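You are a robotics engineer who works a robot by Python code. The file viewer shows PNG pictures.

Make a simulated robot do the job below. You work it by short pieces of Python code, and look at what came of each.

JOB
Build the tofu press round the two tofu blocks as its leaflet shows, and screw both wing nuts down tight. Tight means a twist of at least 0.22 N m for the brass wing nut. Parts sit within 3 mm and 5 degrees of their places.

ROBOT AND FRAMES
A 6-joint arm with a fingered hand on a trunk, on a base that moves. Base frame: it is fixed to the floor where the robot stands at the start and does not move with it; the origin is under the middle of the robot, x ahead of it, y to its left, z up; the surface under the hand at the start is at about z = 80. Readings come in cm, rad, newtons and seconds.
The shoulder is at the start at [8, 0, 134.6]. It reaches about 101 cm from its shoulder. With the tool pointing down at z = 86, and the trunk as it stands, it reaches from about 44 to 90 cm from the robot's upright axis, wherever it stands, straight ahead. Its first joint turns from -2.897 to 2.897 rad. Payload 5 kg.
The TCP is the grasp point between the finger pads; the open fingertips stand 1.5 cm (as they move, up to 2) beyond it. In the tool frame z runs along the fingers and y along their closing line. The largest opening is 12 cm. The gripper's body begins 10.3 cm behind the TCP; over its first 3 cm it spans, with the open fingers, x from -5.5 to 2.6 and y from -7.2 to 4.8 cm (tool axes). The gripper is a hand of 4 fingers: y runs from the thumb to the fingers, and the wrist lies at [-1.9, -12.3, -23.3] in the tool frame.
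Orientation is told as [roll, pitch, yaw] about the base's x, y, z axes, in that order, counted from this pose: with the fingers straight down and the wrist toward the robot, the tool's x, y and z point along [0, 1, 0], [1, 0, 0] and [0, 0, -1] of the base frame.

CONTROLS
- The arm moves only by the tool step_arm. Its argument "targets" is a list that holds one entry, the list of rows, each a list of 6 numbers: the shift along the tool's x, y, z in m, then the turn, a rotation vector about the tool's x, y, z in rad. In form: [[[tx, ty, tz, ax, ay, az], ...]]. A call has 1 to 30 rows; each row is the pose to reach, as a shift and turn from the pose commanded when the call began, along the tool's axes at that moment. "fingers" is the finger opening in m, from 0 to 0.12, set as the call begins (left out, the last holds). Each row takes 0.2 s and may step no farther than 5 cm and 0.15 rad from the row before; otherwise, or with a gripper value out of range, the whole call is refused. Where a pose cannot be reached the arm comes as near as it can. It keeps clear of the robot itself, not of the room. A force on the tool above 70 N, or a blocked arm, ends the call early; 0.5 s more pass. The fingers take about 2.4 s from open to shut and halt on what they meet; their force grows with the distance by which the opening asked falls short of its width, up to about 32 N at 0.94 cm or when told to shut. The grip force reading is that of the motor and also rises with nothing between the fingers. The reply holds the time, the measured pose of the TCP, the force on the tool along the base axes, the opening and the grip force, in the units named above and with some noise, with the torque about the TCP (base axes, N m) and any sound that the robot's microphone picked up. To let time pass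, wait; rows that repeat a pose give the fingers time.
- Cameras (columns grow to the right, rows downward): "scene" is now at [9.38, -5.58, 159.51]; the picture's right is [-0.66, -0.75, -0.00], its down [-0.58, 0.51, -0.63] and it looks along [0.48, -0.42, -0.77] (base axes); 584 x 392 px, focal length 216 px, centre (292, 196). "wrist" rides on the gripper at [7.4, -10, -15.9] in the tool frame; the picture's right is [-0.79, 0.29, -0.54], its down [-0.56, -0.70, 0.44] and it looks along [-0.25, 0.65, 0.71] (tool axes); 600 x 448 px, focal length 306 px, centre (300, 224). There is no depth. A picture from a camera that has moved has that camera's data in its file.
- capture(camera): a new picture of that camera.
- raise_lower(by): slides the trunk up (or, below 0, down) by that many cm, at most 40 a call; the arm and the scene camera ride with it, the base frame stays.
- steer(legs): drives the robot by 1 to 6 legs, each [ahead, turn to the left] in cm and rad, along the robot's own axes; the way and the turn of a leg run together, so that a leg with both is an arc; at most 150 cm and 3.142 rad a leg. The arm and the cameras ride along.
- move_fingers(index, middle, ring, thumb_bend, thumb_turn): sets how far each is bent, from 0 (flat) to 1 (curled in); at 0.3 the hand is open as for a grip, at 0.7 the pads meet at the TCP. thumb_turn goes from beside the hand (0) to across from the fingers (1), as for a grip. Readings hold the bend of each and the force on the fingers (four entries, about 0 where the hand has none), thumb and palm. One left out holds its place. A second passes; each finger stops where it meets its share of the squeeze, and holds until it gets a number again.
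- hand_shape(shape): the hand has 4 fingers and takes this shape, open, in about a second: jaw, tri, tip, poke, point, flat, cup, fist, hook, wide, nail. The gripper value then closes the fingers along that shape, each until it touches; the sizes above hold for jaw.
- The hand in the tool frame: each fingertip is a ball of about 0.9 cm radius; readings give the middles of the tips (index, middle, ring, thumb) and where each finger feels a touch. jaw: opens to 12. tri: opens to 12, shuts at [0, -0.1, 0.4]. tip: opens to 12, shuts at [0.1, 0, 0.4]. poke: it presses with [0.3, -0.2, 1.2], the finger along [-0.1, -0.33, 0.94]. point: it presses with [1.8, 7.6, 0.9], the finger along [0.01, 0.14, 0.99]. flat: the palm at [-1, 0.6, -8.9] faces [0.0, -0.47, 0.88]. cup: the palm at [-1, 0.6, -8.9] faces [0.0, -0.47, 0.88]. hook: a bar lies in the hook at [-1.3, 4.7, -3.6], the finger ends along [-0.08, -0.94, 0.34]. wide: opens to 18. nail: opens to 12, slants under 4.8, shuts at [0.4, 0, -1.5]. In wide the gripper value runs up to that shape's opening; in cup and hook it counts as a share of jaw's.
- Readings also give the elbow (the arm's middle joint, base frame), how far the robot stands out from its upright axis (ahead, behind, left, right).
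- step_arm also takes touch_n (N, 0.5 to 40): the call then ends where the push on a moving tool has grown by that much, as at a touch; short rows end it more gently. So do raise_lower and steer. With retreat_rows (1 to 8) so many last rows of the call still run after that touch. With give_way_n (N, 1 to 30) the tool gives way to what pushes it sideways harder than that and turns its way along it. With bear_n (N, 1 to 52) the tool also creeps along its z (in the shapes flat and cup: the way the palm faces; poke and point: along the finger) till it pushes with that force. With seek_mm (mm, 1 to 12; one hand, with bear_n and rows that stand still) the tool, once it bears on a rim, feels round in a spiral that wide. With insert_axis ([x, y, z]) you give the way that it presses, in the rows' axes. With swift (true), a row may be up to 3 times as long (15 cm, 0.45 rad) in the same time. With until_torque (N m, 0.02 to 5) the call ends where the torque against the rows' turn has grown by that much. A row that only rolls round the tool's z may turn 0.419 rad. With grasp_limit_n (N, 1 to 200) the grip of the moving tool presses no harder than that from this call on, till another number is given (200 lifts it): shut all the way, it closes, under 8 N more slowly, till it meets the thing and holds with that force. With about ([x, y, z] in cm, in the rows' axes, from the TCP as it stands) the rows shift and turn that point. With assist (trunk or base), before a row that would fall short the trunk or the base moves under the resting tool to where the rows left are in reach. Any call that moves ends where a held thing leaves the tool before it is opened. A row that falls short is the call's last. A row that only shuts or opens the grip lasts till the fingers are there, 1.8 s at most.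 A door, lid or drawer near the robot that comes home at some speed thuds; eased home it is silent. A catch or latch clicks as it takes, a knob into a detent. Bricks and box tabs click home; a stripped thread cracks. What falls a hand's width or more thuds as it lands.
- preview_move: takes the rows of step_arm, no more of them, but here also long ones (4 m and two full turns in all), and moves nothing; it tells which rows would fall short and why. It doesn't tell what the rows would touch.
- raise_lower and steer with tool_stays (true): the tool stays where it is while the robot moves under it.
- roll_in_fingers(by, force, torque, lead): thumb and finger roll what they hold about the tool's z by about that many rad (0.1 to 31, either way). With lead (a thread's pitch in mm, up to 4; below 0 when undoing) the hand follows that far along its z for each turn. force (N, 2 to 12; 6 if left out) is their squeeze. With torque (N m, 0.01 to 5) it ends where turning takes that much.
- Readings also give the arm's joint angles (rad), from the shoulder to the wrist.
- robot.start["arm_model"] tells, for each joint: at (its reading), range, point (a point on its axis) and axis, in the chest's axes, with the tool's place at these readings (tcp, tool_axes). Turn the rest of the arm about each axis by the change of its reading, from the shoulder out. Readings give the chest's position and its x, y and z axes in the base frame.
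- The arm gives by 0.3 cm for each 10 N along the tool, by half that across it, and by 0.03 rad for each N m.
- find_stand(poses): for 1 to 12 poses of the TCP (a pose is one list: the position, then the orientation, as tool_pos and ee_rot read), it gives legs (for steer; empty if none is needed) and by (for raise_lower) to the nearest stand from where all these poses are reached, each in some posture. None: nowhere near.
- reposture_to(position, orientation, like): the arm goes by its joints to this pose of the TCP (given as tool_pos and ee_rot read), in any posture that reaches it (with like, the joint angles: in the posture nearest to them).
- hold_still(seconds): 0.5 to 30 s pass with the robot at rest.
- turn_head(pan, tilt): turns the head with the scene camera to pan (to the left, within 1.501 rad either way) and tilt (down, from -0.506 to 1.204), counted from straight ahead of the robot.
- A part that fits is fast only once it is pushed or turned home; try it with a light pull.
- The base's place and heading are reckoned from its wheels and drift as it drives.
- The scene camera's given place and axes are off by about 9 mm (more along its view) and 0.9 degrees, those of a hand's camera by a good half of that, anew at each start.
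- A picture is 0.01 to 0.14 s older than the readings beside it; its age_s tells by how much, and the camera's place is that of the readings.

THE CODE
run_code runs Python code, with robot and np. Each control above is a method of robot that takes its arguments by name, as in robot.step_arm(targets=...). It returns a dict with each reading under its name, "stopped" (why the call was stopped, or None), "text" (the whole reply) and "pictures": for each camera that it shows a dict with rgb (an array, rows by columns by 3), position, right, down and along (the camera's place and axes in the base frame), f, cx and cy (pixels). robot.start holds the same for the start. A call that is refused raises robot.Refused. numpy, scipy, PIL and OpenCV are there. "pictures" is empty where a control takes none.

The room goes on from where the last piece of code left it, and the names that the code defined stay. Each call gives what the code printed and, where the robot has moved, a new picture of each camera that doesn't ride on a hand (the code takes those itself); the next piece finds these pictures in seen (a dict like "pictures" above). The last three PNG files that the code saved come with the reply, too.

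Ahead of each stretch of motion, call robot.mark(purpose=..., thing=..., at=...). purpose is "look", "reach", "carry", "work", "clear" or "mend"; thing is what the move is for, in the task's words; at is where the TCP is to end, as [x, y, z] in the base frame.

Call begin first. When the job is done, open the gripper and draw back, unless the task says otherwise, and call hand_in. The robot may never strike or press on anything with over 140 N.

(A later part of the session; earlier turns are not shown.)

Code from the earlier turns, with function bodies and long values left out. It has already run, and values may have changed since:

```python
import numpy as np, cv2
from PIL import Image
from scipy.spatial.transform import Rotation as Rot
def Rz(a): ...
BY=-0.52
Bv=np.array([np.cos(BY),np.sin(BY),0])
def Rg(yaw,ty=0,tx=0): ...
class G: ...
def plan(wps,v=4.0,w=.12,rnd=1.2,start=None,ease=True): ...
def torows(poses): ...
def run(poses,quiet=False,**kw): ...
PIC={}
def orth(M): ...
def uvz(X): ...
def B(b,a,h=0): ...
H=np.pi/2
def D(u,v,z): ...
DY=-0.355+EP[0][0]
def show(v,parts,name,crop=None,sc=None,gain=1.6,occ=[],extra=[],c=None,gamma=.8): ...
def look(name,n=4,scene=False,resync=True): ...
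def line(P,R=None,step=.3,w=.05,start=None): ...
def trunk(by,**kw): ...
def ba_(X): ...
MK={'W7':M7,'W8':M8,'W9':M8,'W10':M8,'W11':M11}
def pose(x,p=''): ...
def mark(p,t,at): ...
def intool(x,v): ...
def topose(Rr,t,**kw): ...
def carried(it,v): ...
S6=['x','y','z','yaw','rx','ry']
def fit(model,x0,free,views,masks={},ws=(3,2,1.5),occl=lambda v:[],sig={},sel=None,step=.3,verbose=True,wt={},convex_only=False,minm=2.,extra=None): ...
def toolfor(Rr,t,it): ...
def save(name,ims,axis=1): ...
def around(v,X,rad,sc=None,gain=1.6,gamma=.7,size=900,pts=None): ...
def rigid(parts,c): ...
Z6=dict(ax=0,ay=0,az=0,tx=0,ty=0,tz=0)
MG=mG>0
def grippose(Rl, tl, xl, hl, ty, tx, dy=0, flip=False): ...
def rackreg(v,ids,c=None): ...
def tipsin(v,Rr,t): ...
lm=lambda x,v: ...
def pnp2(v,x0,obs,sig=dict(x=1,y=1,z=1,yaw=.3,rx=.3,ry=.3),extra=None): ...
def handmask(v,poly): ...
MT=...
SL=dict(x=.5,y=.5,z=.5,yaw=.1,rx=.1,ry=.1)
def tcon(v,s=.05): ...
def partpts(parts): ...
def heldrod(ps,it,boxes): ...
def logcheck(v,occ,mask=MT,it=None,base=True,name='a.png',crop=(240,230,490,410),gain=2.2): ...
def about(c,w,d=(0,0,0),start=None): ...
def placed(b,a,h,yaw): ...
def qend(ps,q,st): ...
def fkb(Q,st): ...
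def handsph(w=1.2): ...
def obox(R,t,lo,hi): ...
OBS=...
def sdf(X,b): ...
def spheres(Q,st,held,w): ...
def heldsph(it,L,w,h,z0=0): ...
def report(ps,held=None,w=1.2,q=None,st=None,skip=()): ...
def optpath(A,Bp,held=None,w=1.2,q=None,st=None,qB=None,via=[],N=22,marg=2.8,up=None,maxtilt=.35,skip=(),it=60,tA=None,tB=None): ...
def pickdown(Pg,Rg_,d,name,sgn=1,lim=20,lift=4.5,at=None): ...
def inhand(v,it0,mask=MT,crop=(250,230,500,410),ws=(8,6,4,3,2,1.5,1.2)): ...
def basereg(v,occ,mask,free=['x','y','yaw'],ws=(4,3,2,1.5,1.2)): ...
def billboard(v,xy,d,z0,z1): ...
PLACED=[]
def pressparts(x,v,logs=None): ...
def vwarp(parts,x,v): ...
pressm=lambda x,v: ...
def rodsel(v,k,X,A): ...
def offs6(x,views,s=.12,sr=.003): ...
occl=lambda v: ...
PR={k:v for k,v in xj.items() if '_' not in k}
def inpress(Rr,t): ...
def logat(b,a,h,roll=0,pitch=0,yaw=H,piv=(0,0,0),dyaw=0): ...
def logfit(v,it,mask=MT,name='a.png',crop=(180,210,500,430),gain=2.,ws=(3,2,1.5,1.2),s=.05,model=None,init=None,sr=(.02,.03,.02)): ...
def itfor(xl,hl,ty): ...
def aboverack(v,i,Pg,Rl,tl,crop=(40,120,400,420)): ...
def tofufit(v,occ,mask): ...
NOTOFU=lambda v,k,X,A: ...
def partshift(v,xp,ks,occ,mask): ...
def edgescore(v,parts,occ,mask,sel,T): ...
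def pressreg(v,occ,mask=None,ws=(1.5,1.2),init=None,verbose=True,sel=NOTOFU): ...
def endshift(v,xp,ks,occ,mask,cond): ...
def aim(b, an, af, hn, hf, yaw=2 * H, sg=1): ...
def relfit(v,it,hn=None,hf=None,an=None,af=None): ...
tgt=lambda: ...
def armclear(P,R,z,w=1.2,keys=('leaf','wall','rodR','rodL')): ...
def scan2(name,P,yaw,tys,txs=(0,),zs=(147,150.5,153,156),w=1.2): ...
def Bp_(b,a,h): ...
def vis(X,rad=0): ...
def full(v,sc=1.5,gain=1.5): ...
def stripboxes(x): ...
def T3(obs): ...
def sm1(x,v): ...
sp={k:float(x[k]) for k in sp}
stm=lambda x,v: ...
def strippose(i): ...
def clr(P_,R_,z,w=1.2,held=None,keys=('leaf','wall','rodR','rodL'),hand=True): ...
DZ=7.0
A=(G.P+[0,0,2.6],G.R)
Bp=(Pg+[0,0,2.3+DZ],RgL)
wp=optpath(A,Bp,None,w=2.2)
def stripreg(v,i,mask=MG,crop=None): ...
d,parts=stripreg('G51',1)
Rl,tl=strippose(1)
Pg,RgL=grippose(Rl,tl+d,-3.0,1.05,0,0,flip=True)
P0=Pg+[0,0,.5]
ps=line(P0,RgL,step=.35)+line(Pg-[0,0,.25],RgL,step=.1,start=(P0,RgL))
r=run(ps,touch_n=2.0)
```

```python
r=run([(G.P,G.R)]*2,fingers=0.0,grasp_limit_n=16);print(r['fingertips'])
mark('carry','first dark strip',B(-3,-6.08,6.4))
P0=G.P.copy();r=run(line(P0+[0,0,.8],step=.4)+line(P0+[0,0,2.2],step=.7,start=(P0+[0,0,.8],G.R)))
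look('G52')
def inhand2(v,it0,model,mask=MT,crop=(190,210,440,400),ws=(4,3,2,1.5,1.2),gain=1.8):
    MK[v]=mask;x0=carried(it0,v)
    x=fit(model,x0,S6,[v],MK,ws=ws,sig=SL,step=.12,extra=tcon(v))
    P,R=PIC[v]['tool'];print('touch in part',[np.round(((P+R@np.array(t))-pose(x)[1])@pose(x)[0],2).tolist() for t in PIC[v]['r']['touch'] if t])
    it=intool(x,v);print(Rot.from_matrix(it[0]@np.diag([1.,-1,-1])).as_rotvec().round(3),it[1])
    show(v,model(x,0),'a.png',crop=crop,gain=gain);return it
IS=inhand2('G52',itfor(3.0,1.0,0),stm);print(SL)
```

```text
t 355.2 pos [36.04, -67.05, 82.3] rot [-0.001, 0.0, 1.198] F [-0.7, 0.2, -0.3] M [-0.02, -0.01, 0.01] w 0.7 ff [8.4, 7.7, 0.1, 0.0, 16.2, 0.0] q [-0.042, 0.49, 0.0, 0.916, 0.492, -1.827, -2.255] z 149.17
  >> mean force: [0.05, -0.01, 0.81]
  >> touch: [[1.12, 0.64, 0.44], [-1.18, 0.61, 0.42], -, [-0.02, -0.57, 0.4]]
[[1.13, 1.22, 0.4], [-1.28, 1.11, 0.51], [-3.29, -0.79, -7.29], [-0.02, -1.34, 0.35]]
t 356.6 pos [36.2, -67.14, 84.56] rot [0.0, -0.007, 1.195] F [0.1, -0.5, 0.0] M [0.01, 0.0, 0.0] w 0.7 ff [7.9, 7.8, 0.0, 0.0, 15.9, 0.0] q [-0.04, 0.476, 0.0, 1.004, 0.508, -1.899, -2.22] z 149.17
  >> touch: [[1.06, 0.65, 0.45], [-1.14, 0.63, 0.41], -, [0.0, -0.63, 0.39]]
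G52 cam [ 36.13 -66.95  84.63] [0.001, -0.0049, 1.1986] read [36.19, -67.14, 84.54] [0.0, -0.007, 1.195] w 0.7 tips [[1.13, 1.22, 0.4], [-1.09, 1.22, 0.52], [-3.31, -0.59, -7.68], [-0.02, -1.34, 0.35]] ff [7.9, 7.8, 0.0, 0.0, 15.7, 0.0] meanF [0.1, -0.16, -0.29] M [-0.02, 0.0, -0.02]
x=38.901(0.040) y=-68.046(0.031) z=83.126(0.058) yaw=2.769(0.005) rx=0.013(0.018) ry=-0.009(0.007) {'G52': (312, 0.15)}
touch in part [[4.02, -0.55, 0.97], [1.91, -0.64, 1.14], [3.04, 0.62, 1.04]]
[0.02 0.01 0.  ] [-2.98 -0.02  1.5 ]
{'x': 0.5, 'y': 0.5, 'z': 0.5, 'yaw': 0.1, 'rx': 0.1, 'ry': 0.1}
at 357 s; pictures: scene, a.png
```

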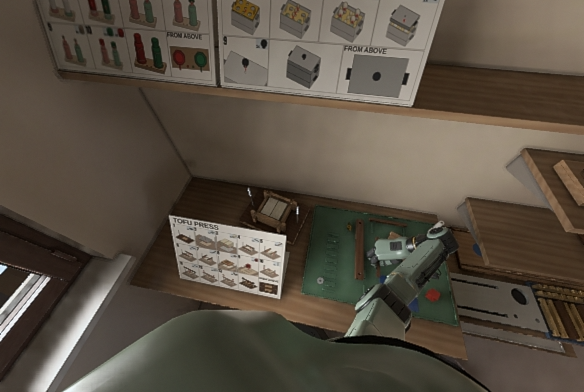

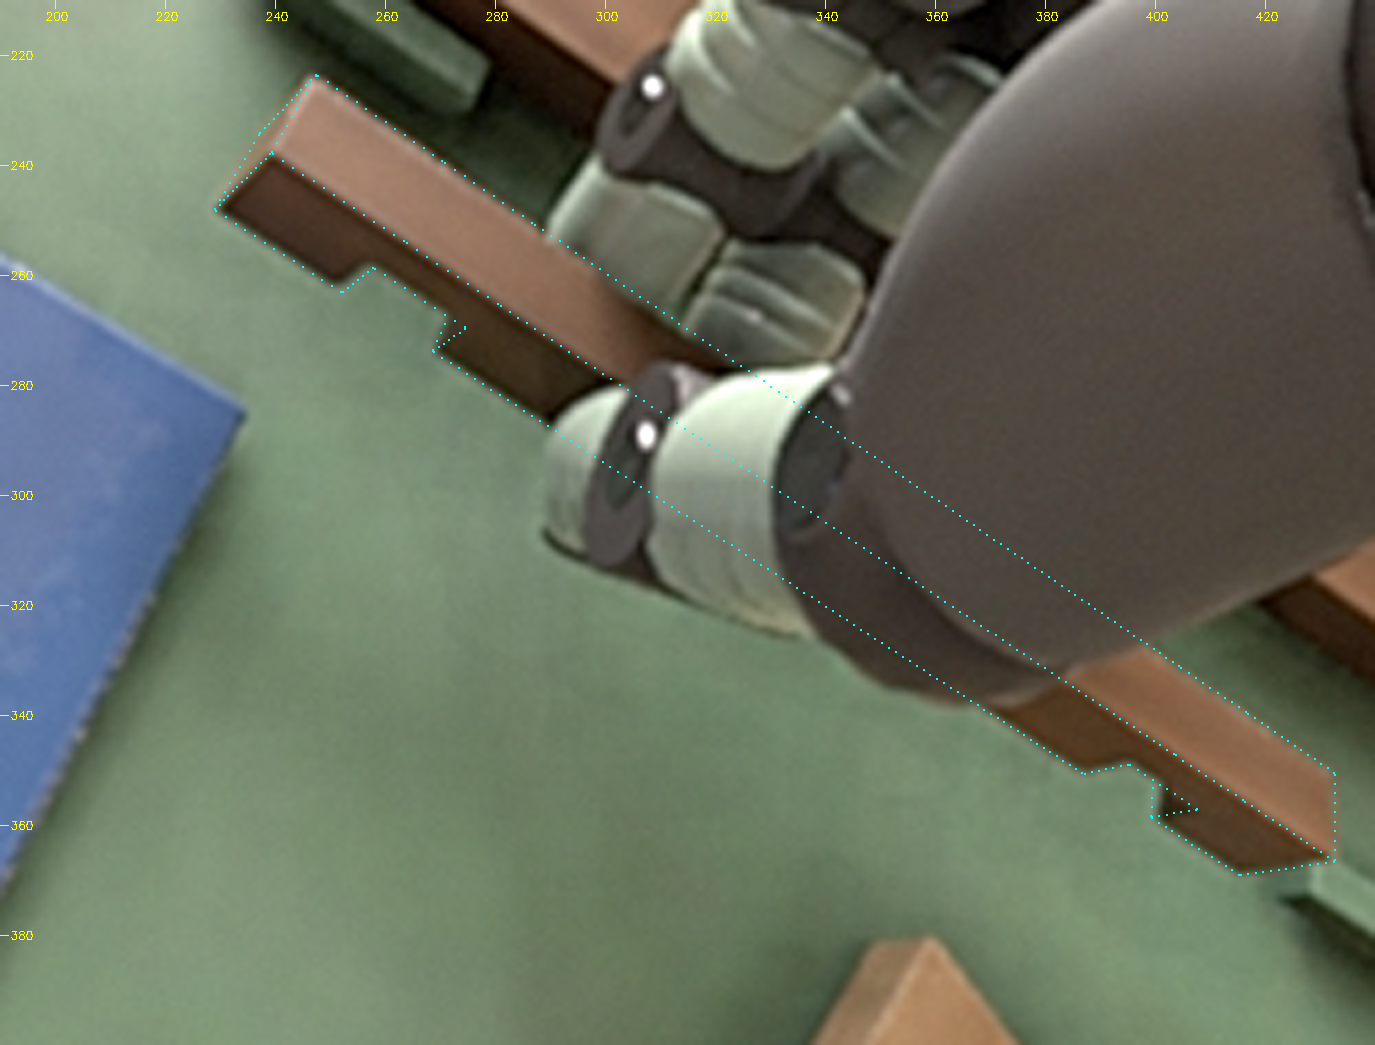

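```python
GP=np.array([3.0,0,1.05]);G.reg=pose(PR);del OBS['strip1']
held=heldsph(IS,17,1.22,1.56);RO=.02;PV=(0,0,.8)
Pt,Rt=toolfor(*logat(0,-6.08,6.7,yaw=2*H,roll=RO,piv=PV),IS)
P2,R2=toolfor(*logat(0,-5.6,9,yaw=2*H,roll=RO,piv=PV),IS)
via=[toolfor(*logat(1,-16,16.5,yaw=2*H),IS),toolfor(*logat(0,-7,16.5,yaw=2*H),IS)]
wp=optpath((G.P,G.R),(P2,R2),held,up=IS[0][:,2],via=via,N=26,marg=2.3)
ps=plan(wp[1:]+[(Pt,Rt)],3.5,.12,.8)
print(report(ps,held));print(np.round([ba_(p[0]) for p in ps],1).tolist())
print(robot.preview_move(targets=[torows(ps)])['text'][:100])
```

```text
opt cost 18.5 pen 0.05
rows 17 mdq 0.13 q4min 1.05 |q6|max 1.93 {'desk': '1.8(row0,held)', 'stack': '1.8(row16,hand6)', 'logB': '0.4(row16,held)', 'rodR': '1.4(row16,hand4)', 'logF': '0.4(row16,held)', 'logR': '2.0(row16,held)', 'bar': '2.6(row1,hand7)'} qend [-0.87  0.32  0.    1.44  0.6  -1.51 -1.18]
True
[[-3.9, -48.6, 2.3], [-3.7, -45.7, 3.6], [-3.4, -42.6, 5.0], [-3.1, -39.5, 6.5], [-2.9, -36.3, 8.0], [-2.7, -33.2, 9.5], [-2.5, -30.0, 11.0], [-2.3, -26.9, 12.5], [-2.1, -23.7, 14.0], [-2.0, -20.5, 15.3], [-1.9, -17.2, 16.6], [-1.8, -13.8, 17.5], [-1.9, -10.5, 17.3], [-2.3, -7.8, 15.3], [-2.7, -6.3, 12.2], [-2.9, -6.0, 9.2], [-3.0, -6.1, 8.1]]
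every row is in reach
fingertips at the last pose, as now bent (base frame): [[61.5, -30.4, 90.3], [
at 357 s; pictures: scene
```

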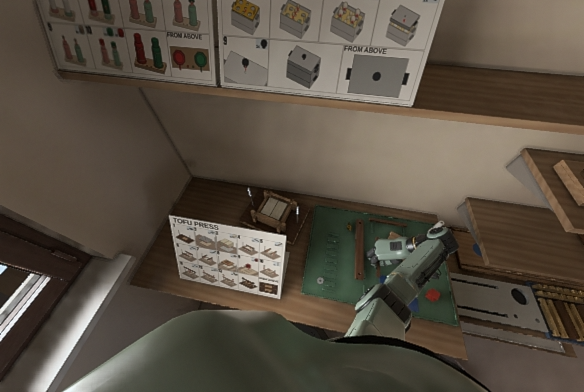

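```python
ps=plan(wp[1:],3.2,.12,.8);ps+=line(Pt,Rt,step=.8,start=ps[-1]);assert report(ps,held)
r=run(ps)
look('G53');x,IS2=logfit('G53',IS,crop=(150,130,490,430),model=stm,gain=2.2)
```

```text
rows 21 mdq 0.12 q4min 1.05 |q6|max 1.93 {'desk': '1.8(row0,held)', 'stack': '1.8(row20,hand6)', 'logB': '0.4(row20,held)', 'rodR': '1.4(row20,hand4)', 'logF': '0.4(row20,held)', 'logR': '2.0(row20,held)', 'bar': '2.5(row1,hand7)'} qend [-0.87  0.32  0.    1.44  0.6  -1.51 -1.18]
t 361.8 pos [61.66, -32.04, 90.88] rot [-0.011, 0.002, 0.964] F [0.4, 0.5, -0.2] M [-0.02, -0.02, 0.0] w 0.71 ff [8.0, 7.7, 0.0, 0.1, 15.7, 0.0] q [-0.867, 0.316, 0.0, 1.443, 0.595, -1.511, -1.187] z 149.18
  >> touch: [[1.07, 0.53, 0.5], [-1.23, 0.59, 0.4], -, [-0.02, -0.67, 0.4]]
G53 cam [ 61.71 -31.86  90.93] [-0.0119, 0.0065, 0.9644] read [61.7, -32.11, 90.82] [-0.013, 0.002, 0.964] w 0.71 tips [[1.13, 1.22, 0.4], [-1.15, 1.19, 0.4], [-3.37, -0.52, -7.81], [-0.02, -1.34, 0.35]] ff [7.9, 7.7, 0.1, 0.1, 15.6, 0.1] meanF [0.21, 0.18, -0.16] M [-0.02, 0.01, -0.03]
G53_x=0.059(0.020) G53_y=0.179(0.009) G53_z=-0.034(0.035) G53_i=0.003(0.001) G53_j=0.000(0.002) G53_k=-0.000(0.001) {'G53': (1301, 0.29)}
x=64.138(0.032) y=-33.642(0.027) z=89.448(0.037) yaw=2.529(0.004) rx=0.031(0.023) ry=0.003(0.006) {'G53': (306, 0.44)}
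ends +x,-x (b,a,h) [[-8.61, -6.29, 6.71], [8.39, -6.34, 6.79]] roll 0.033
in-hand change [ 0.01 -0.   -0.01] [-0.01 -0.02  0.01]
at 362 s; pictures: scene, a.png
```

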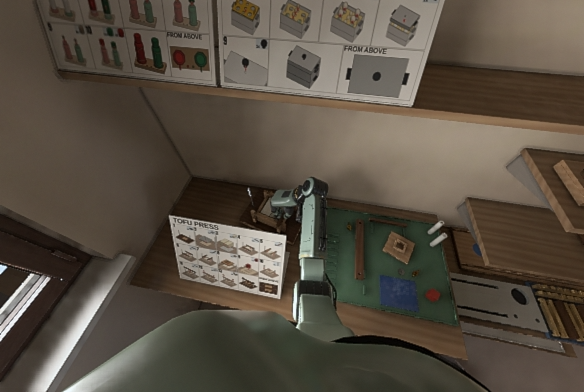

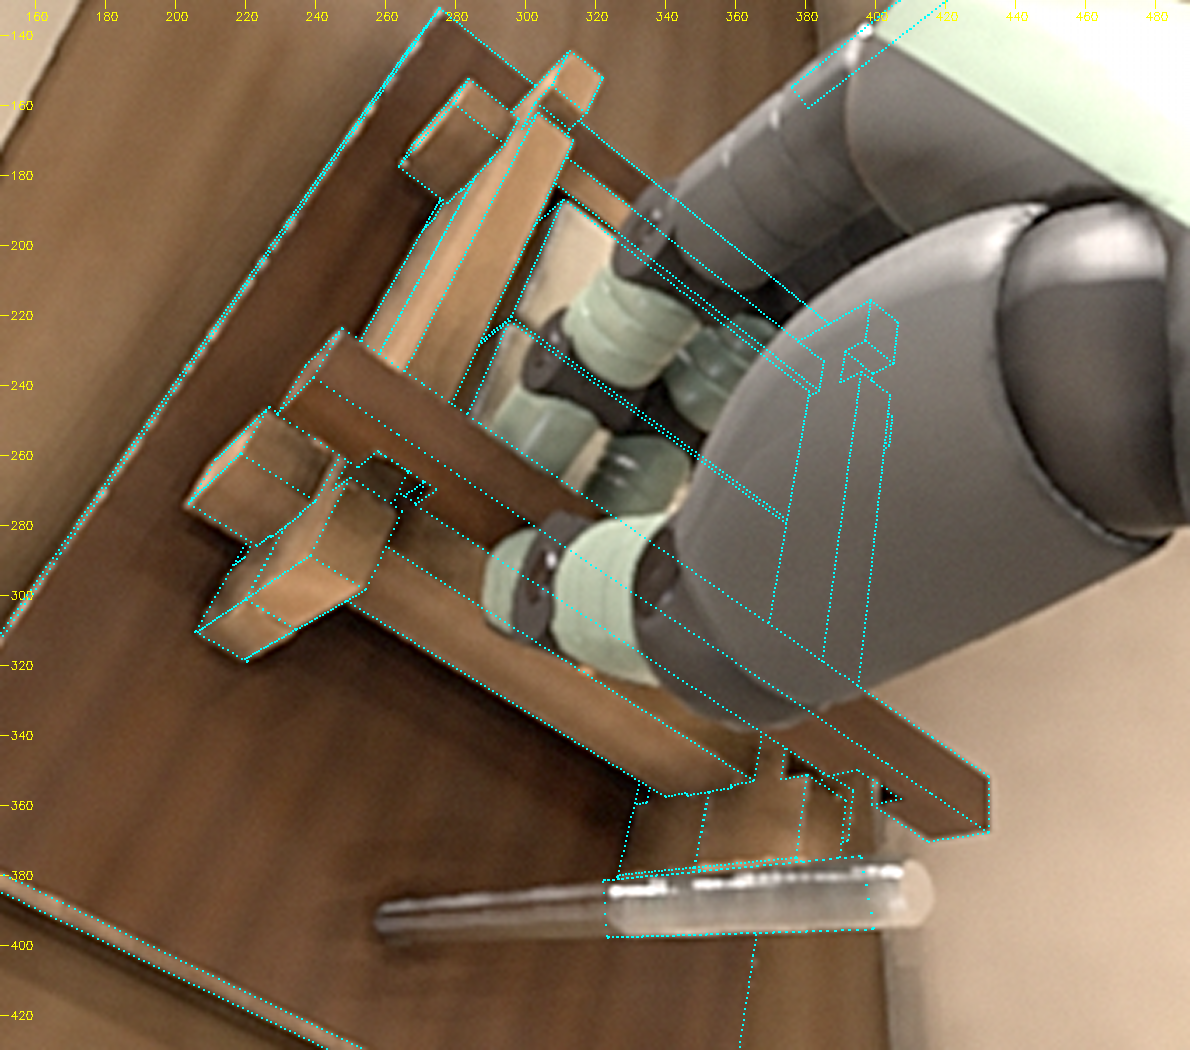

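```python
def held_in_press(v,it,model,mask=MT):
    x0=carried(it,v);xp=pressreg(v,model(x0,0),mask|MG);Rr,t=inpress(*pose(x0))
    print('carried: notches (b,a,h at neck)',np.round(t+np.array([[6.08,0,.8],[-6.08,0,.8]])@Rr.T,2).tolist(),'roll %.3f'%topose(Rr,t)['rx']);return x0,xp
x0,xp=held_in_press('G53',IS,stm)
P1,R1=toolfor(*logat(0,-6.08,6.1,yaw=2*H,roll=RO,piv=PV),IS)
r=run(line(P1,R1,step=.2),touch_n=2.5)
look('G54');x,IS2=logfit('G54',IS,crop=(150,130,490,430),model=stm,gain=2.2);x0,xp=held_in_press('G54',IS,stm)
```

```text
G53_x=0.059(0.020) G53_y=0.179(0.009) G53_z=-0.034(0.035) G53_i=0.003(0.001) G53_j=0.000(0.002) G53_k=-0.000(0.001) {'G53': (1301, 0.29)}
carried: notches (b,a,h at neck) [[-6.2, -6.26, 7.53], [5.96, -6.23, 7.61]] roll 0.026
t 363.6 pos [61.83, -31.92, 90.29] rot [-0.007, -0.003, 0.965] F [0.1, 0.0, 0.1] M [0.03, 0.04, 0.04] w 0.71 ff [8.0, 7.6, 0.0, 0.1, 15.6, 0.1] q [-0.864, 0.321, 0.0, 1.412, 0.606, -1.491, -1.201] z 149.18
  >> touch: [[1.08, 0.57, 0.37], [-1.17, 0.55, 0.33], -, [-0.02, -0.53, 0.39]]
G54 cam [ 61.87 -31.91  90.16] [-0.0058, -0.0001, 0.9654] read [61.84, -31.91, 90.26] [-0.007, -0.003, 0.965] w 0.71 tips [[1.13, 1.22, 0.4], [-1.15, 1.19, 0.4], [-3.37, -0.52, -7.81], [-0.02, -1.34, 0.35]] ff [8.0, 7.7, 0.0, 0.0, 15.6, 0.0] meanF [0.0, -0.3, -0.72] M [0.01, -0.03, 0.02]
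G54_x=-0.073(0.018) G54_y=0.122(0.008) G54_z=-0.124(0.035) G54_i=0.003(0.001) G54_j=0.001(0.002) G54_k=0.000(0.001) {'G54': (1293, 0.3)}
x=64.304(0.031) y=-33.678(0.027) z=88.651(0.038) yaw=2.530(0.004) rx=0.024(0.023) ry=-0.006(0.007) {'G54': (286, 0.35)}
ends +x,-x (b,a,h) [[-8.38, -6.11, 6.07], [8.62, -6.14, 6.02]] roll 0.026
in-hand change [ 0.01 -0.   -0.01] [-0.01 -0.03  0.02]
G54_x=-0.073(0.018) G54_y=0.122(0.008) G54_z=-0.124(0.035) G54_i=0.003(0.001) G54_j=0.001(0.002) G54_k=0.000(0.001) {'G54': (1293, 0.3)}
carried: notches (b,a,h at neck) [[-5.97, -6.08, 6.87], [6.19, -6.04, 6.88]] roll 0.019
at 364 s; pictures: scene, a.png
```

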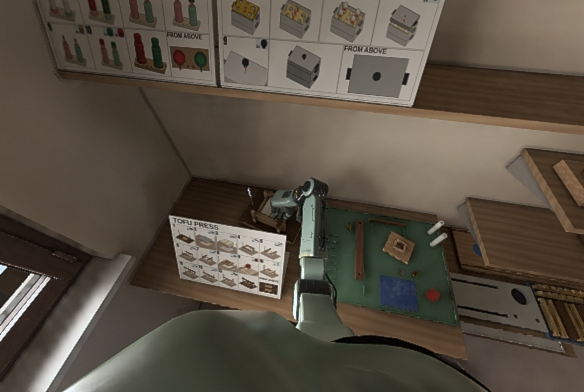

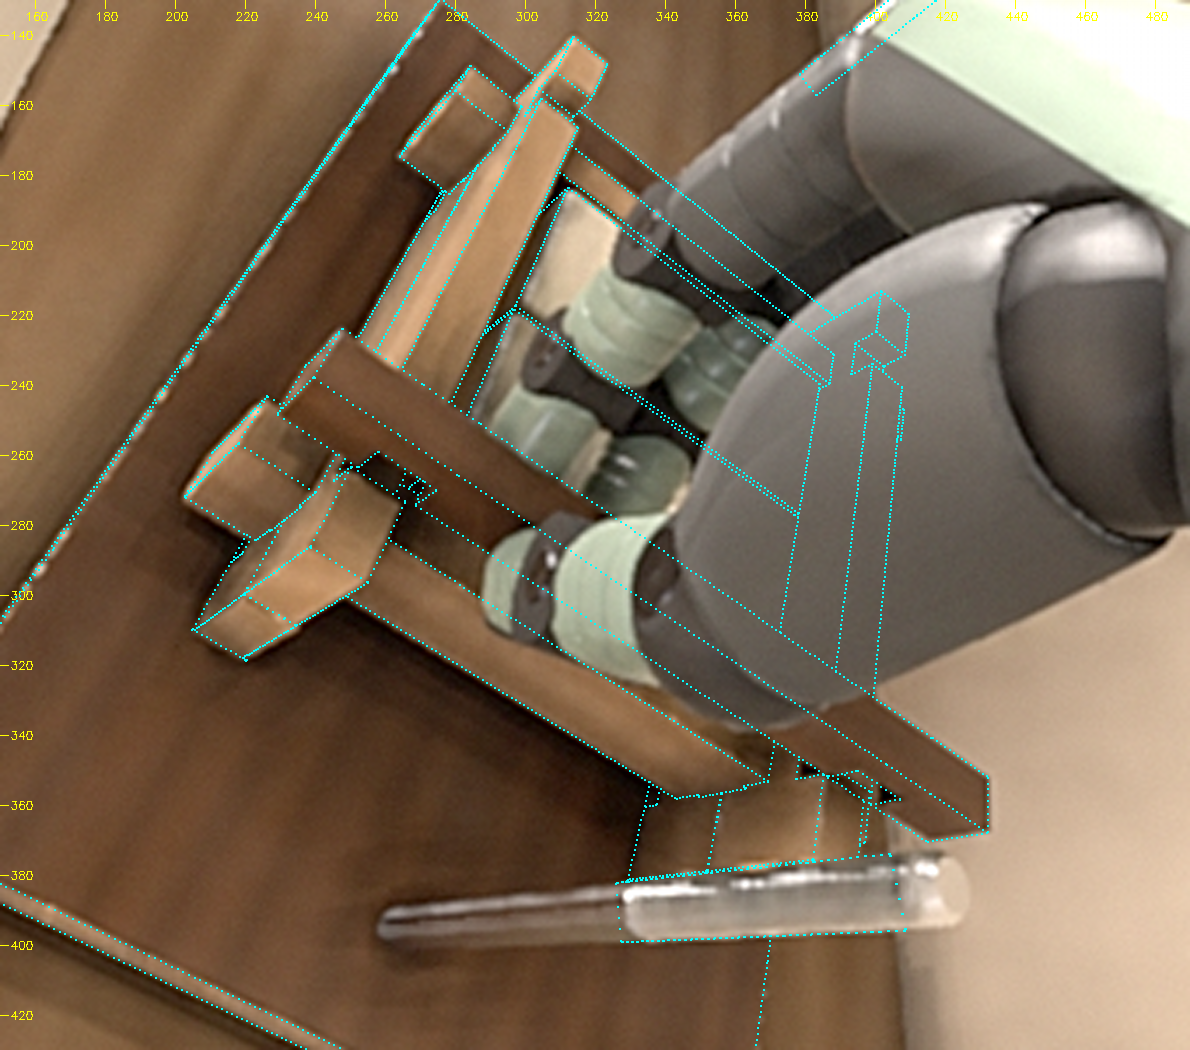

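```python
ISm=(orth(IS[0]+IS2[0]),(IS[1]+IS2[1])/2)
P1,R1=toolfor(*logat(0.01,-6.08,6.02,yaw=2*H,roll=RO,piv=PV),ISm);P2,R2=toolfor(*logat(0.01,-6.08,4.8,yaw=2*H,roll=RO,piv=PV),ISm)
ps=[(P1,R1)]+line(P2,R2,step=.12,start=(P1,R1))
r=run(ps,touch_n=2.0)
look('G55');x,IS3=logfit('G55',ISm,crop=(150,130,490,430),model=stm,gain=2.2);x0,xp=held_in_press('G55',ISm,stm)
```

```text
t 367.0 pos [61.72, -31.83, 89.2] rot [-0.007, -0.003, 0.965] F [0.2, 0.2, 0.7] M [0.02, -0.02, 0.0] w 0.71 ff [9.0, 7.7, 0.1, 0.0, 16.2, 0.0] q [-0.866, 0.316, 0.0, 1.393, 0.606, -1.47, -1.215] z 149.17
  >> touch: [[1.03, 0.65, 0.48], [-1.17, 0.59, 0.47], -, [0.01, -0.62, 0.41]]
  >> stopped in row 12: the force on the tool changed by as much as was asked; the commanded pose now lies on the row's line, as far along as the tool got
G55 cam [ 61.95 -31.72  89.25] [-0.0083, -0.0029, 0.9662] read [61.72, -31.83, 89.2] [-0.007, -0.003, 0.965] w 0.71 tips [[1.13, 1.22, 0.4], [-1.15, 1.19, 0.4], [-3.37, -0.52, -7.81], [-0.02, -1.34, 0.35]] ff [9.0, 7.7, 0.0, 0.0, 16.2, 0.0] meanF [-0.61, 0.03, 0.26] M [0.03, 0.01, 0.0]
G55_x=0.187(0.017) G55_y=0.195(0.008) G55_z=-0.098(0.033) G55_i=0.003(0.001) G55_j=-0.001(0.002) G55_k=0.001(0.001) {'G55': (1292, 0.31)}
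x=64.388(0.032) y=-33.469(0.028) z=87.727(0.036) yaw=2.539(0.004) rx=0.023(0.022) ry=-0.004(0.006) {'G55': (269, 0.3)}
ends +x,-x (b,a,h) [[-8.6, -6.17, 5.12], [8.4, -6.07, 5.06]] roll 0.026
in-hand change [ 0.01 -0.    0.01] [-0.01 -0.02  0.02]
G55_x=0.187(0.017) G55_y=0.195(0.008) G55_z=-0.098(0.033) G55_i=0.003(0.001) G55_j=-0.001(0.002) G55_k=0.001(0.001) {'G55': (1292, 0.31)}
carried: notches (b,a,h at neck) [[-6.18, -6.1, 5.93], [5.98, -6.09, 5.92]] roll 0.021
at 367 s; pictures: scene, a.png
```

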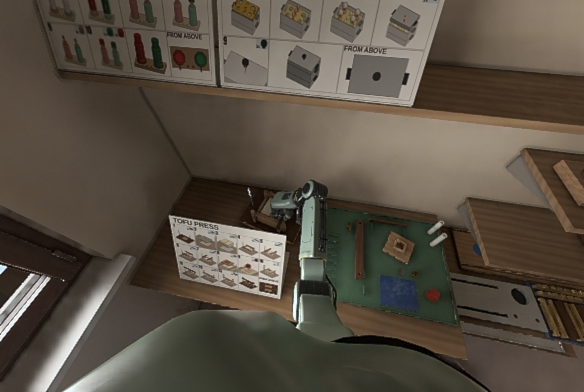

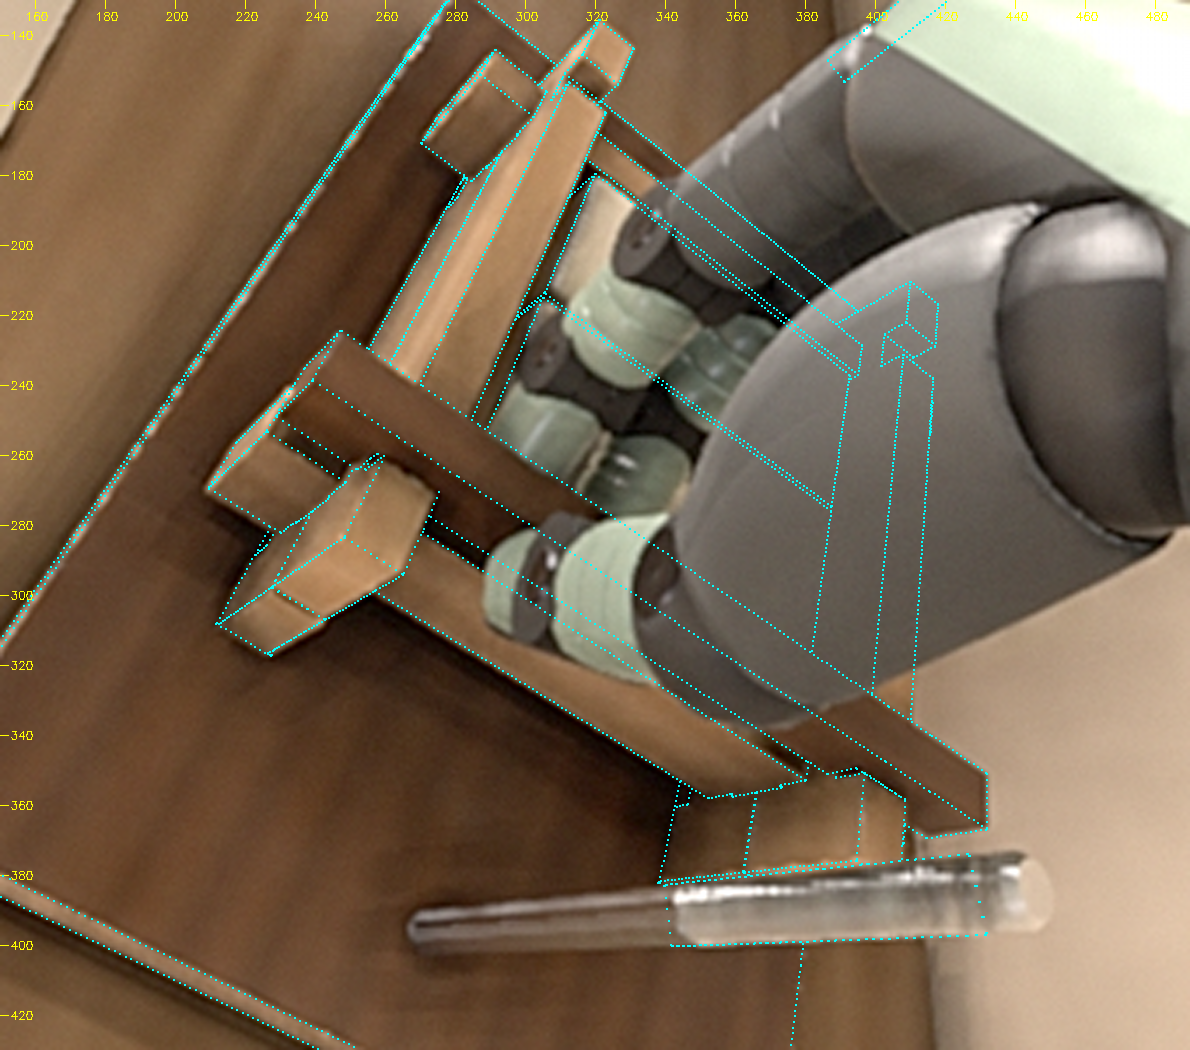

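```python
Rb,tb=G.reg;ims=[]
for b in (-6.09,6.09):
    pts=[Bp_(b+s*.61,a,6.0) for a in(-6.725,-8.5) for s in(-1,1)]
    ims.append(around('G55',Bp_(b,-6.5,6.0),2.4,sc=9,gain=2.6,pts=pts))
save('a.png',ims)
```

```text
at 367 s; pictures: a.png
```

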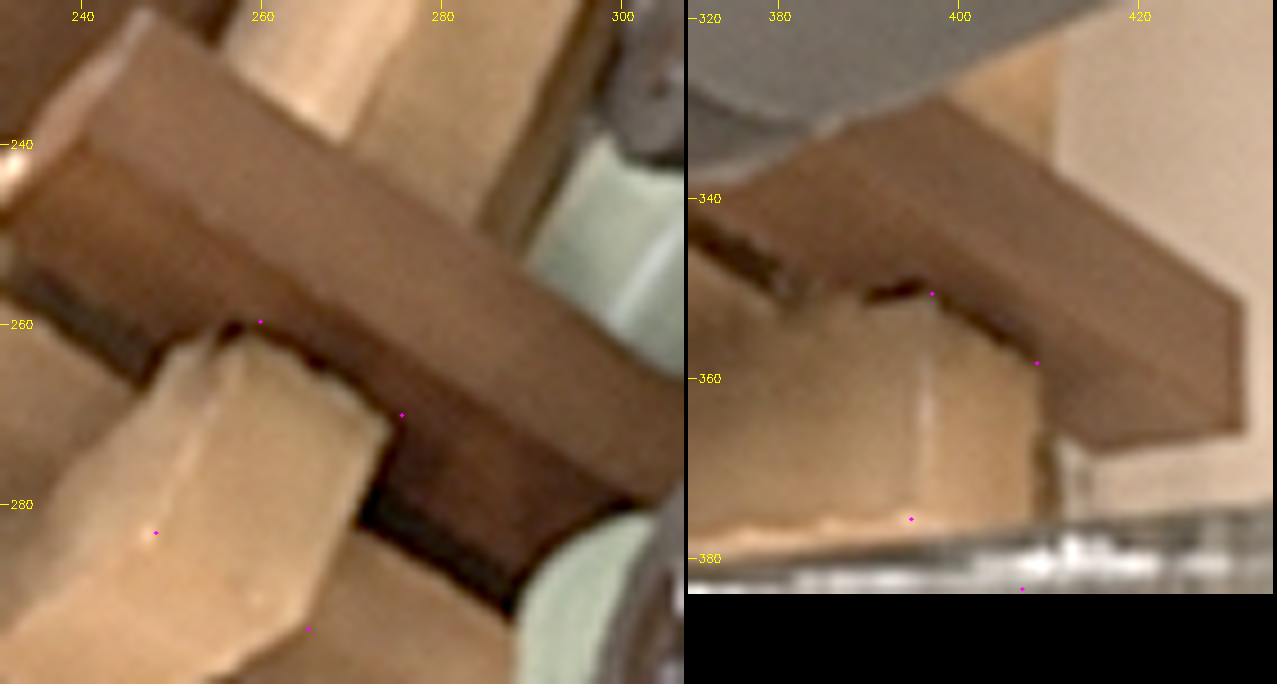

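```python
mark('clear','first dark strip',G.P+[0,0,.1])
P0=G.P+.04*Bv
r=run([(P0,G.R)],quiet=True)
r=run([(P0+[0,0,.02],G.R),(P0+[0,0,.1],G.R),(P0+[0,0,.1],G.R)],fingers=0.016)
look('G56')
x0=topose(*logat(0,-6.08,4.4,yaw=2*H));xp=pressreg('G56',stm(x0,0),MT|MG)
x0=topose(*logat(0,-6.08,4.4,yaw=2*H))
im1=show('G56',stm(x0,0)+pressm(xp,'G56'),'a.png',crop=(180,180,470,410),gain=2.2)
```

```text
t 369.6 pos [61.86, -31.86, 89.27] rot [-0.007, -0.003, 0.965] F [0.5, 0.5, -0.3] M [-0.04, 0.0, 0.02] w 1.65 ff [0.0, 0.1, 0.1, 0.0, 0.0, 0.0] q [-0.864, 0.316, 0.0, 1.395, 0.606, -1.471, -1.215] z 149.17
G56 cam [ 61.82 -31.8   89.21] [-0.0068, -0.0011, 0.965] read [61.87, -31.87, 89.27] [-0.007, -0.003, 0.965] w 1.65 tips [[1.06, 1.66, 0.51], [-1.25, 1.68, 0.45], [-3.38, -0.77, -6.64], [-0.03, -1.77, 0.34]] ff [0.0, 0.0, 0.1, 0.0, 0.0, 0.0] meanF [0.02, -0.23, 0.26] M [-0.03, 0.01, -0.01]
G56_x=0.040(0.017) G56_y=0.201(0.008) G56_z=-0.227(0.032) G56_i=0.003(0.001) G56_j=-0.000(0.002) G56_k=-0.000(0.001) {'G56': (1321, 0.31)}
at 370 s; pictures: scene, a.png
```

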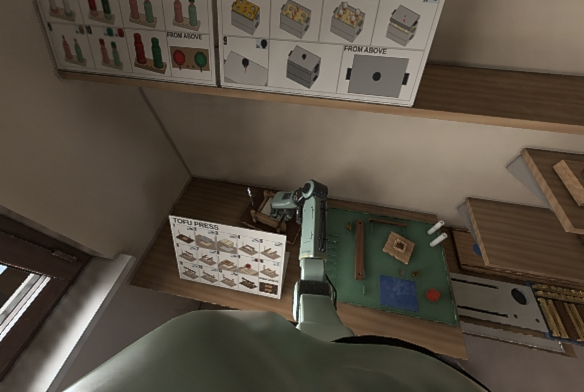

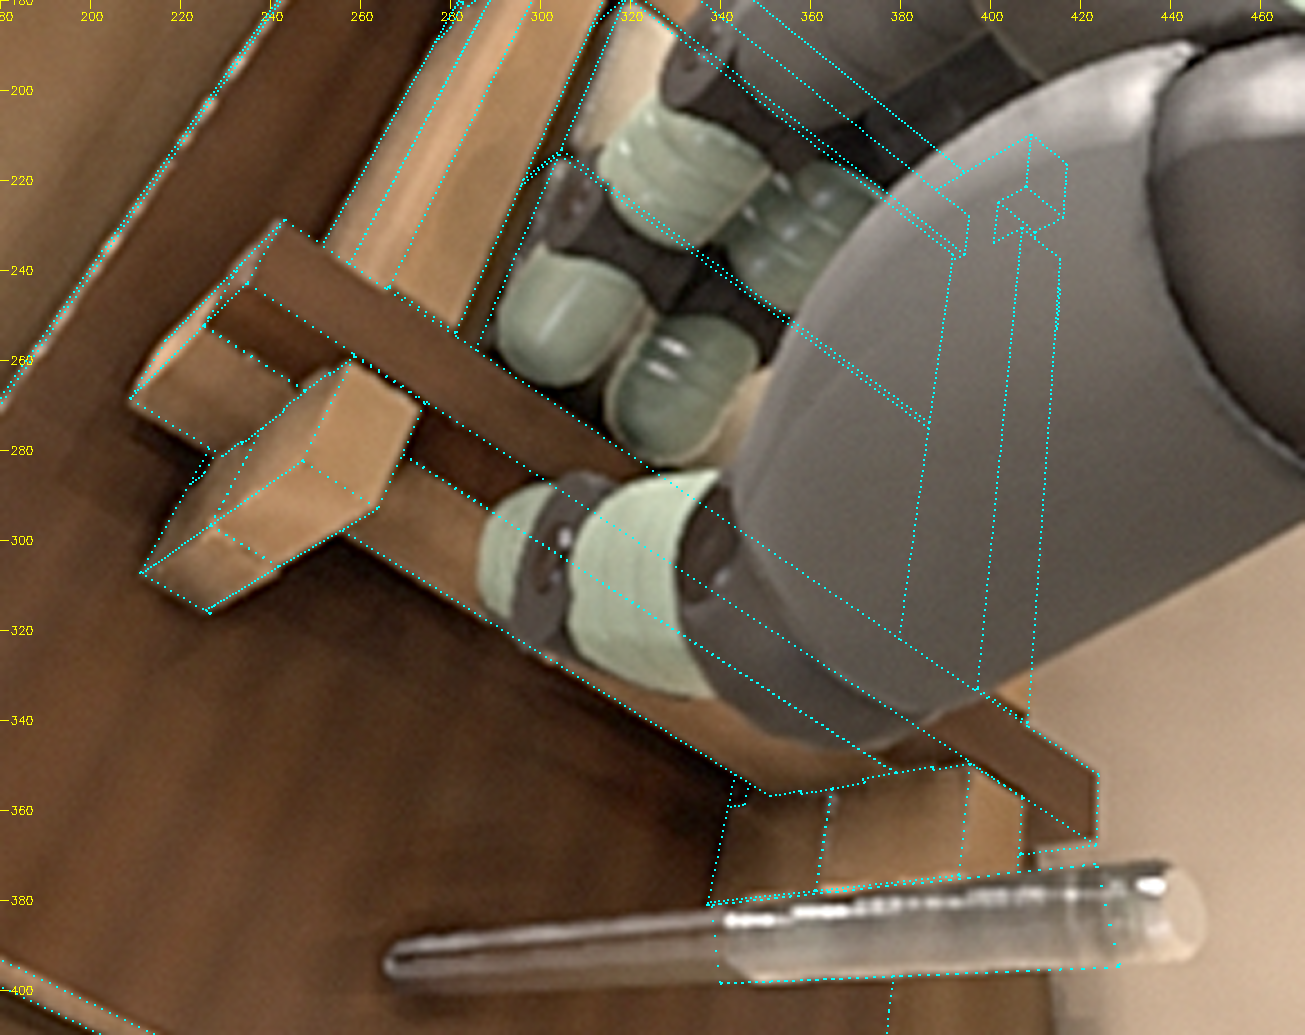

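```python
PLACED.append(('G56',0,-6.08,4.4,2*H,stripboxes(sp)))
OBS['logR']=obox(OBS['logR'][0],OBS['logR'][1],[-8.6,-6.7,0],[8.6,-5.4,6.0])
Rl,tl=strippose(2);Pg,RgL=grippose(Rl,tl,-3.0,1.05,0,0)
OBS['strip2']=obox(Rl,tl,[-8.5,-.6,0],[8.5,.6,1.6])
A=(G.P+[0,0,2.2],G.R);Bp=(Pg+[0,0,3.8],RgL)
for via in ([ (B(-2,-11,17.5),Rg(BY+1.3)) ],[ (B(-7,-12,10),Rg(BY+1.2)) ]):
    wp=optpath(A,Bp,None,w=2.0,via=via,N=26,marg=2.3)
    ps=line(G.P+[0,0,1.0],step=.5);ps+=plan(wp+[(Pg+[0,0,2.3],RgL)],4,.13,1.0,start=ps[-1])
    print(report(ps,None,w=2.0));print(np.round([ba_(p[0]) for p in ps],1).tolist())
    print(robot.preview_move(targets=[torows(ps+[(Pg-[0,0,.3],RgL)])])['text'][:200])
```

```text
opt cost 25.7 pen 0.03
rows 20 mdq 0.16 q4min 0.68 |q6|max 1.65 {'desk': '1.9(row19,hand6)', 'stack': '0.6(row0,hand6)', 'rodR': '1.1(row0,hand4)', 'logF': '0.4(row0,hand6)', 'logR': '0.3(row0,hand0)', 'strip2': '1.2(row19,hand6)'} qend [-0.14  0.66  0.    0.68  0.48 -0.85 -0.84]
True
[[-3.1, -6.0, 6.9], [-3.1, -6.0, 7.4], [-3.1, -6.2, 8.3], [-3.3, -7.3, 10.9], [-3.2, -9.3, 14.1], [-2.6, -12.0, 16.5], [-1.2, -15.4, 17.6], [0.6, -18.9, 17.4], [2.3, -22.3, 16.6], [4.2, -25.6, 15.5], [6.0, -28.9, 14.3], [7.8, -32.1, 12.9], [9.5, -35.3, 11.5], [11.3, -38.4, 10.1], [13.0, -41.6, 8.6], [14.8, -44.9, 7.1], [16.4, -48.1, 5.7], [17.9, -51.2, 4.1], [18.8, -52.9, 2.6], [18.9, -53.2, 1.9]]
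every row is in reach
fingertips at the last pose, as now bent (base frame): [[54.7, -82.8, 81.4], [53.8, -84.9, 81.4], [50.7, -85.9, 88.4], [51.0, -82.5, 81.6]]
opt cost 24.2 pen 0.00
rows 19 mdq 0.18 q4min 0.68 |q6|max 1.56 {'desk': '1.9(row18,hand6)', 'stack': '0.6(row0,hand6)', 'rodR': '1.1(row0,hand4)', 'leaf': '3.0(row3,hand20)', 'logF': '0.4(row0,hand6)', 'logR': '0.3(row0,hand0)', 'strip2': '1.2(row18,hand6)'} qend [-0.14  0.66  0.    0.68  0.48 -0.85 -0.84]
True
[[-3.1, -6.0, 6.9], [-3.1, -6.0, 7.4], [-3.3, -6.3, 8.2], [-4.3, -8.0, 10.1], [-5.3, -11.2, 12.1], [-5.1, -14.9, 13.1], [-3.8, -18.7, 13.1], [-2.0, -22.2, 12.6], [0.0, -25.5, 11.8], [2.2, -28.9, 10.9], [4.4, -32.1, 10.0], [6.6, -35.3, 9.0], [8.8, -38.4, 8.0], [11.0, -41.6, 6.9], [13.2, -44.7, 5.9], [15.5, -48.0, 4.9], [17.5, -51.1, 3.9], [18.7, -52.9, 2.6], [18.9, -53.2, 1.9]]
every row is in reach
fingertips at the last pose, as now bent (base frame): [[54.7, -82.8, 81.4], [53.8, -84.9, 81.4], [50.7, -85.9, 88.4], [51.0, -82.5, 81.6]]
at 370 s; pictures: scene
```

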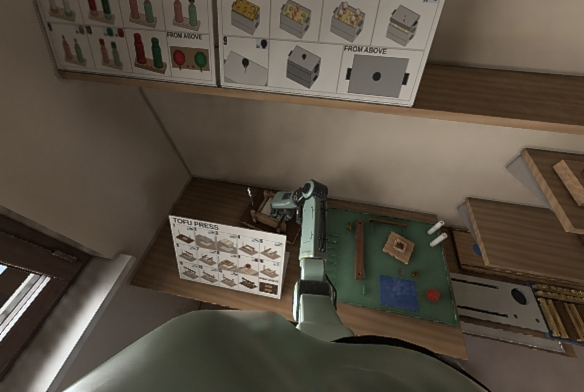

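```python
wp=optpath(A,Bp,None,w=2.0,via=[(B(-2,-11,17.5),Rg(BY+1.3))],N=26,marg=2.5)
ps=line(G.P+[0,0,1.0],step=.5);ps+=plan(wp+[(Pg+[0,0,2.3],RgL)],3.7,.13,1.0,start=ps[-1]);assert report(ps,None,w=2.0)
mark('reach','second dark strip',Pg)
r=run(ps,fingers=.021)
look('G57');d,parts=stripreg('G57',2);print(uvz(d),tipsin('G57',Rl,tl+d),(G.P-Pg-d)@Rl)
Image.fromarray(full('G57',2)).save('b.png')
```

```text
opt cost 26.2 pen 0.02
rows 21 mdq 0.16 q4min 0.68 |q6|max 1.64 {'desk': '1.9(row20,hand6)', 'stack': '0.6(row0,hand6)', 'rodR': '1.1(row0,hand4)', 'logF': '0.4(row0,hand6)', 'logR': '0.3(row0,hand0)', 'strip2': '1.2(row20,hand6)'} qend [-0.14  0.66  0.    0.68  0.48 -0.85 -0.84]
t 374.7 pos [52.67, -83.16, 84.44] rot [0.005, 0.004, -0.382] F [0.1, 0.1, -0.3] M [-0.01, 0.05, -0.01] w 2.21 ff [0.0, 0.0, 0.0, 0.0, 0.0, 0.0] q [-0.136, 0.665, 0.0, 0.668, 0.478, -0.843, -0.836] z 149.18
G57 cam [ 52.71 -83.21  84.64] [0.0007, 0.004, -0.3823] read [52.72, -83.15, 84.44] [0.003, 0.002, -0.382] w 2.21 tips [[1.02, 1.9, 0.52], [-1.23, 2.02, 0.54], [-3.38, -0.77, -6.64], [0.01, -2.07, 0.24]] ff [0.0, 0.1, 0.1, 0.0, 0.0, 0.1] meanF [-0.37, -0.09, -0.08] M [0.0, -0.01, 0.01]
tx=0.090(0.058) ty=0.008(0.031) tz=-0.011(0.091) {'G57': (240, 0.13)}
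[ 0.08  0.04 -0.01] [[-2.14 -1.7   3.28]
 [-4.39 -1.81  3.26]
 [-3.13  2.27  3.57]] [-0.15  0.2   2.27]
at 375 s; pictures: scene, a.png, b.png
```

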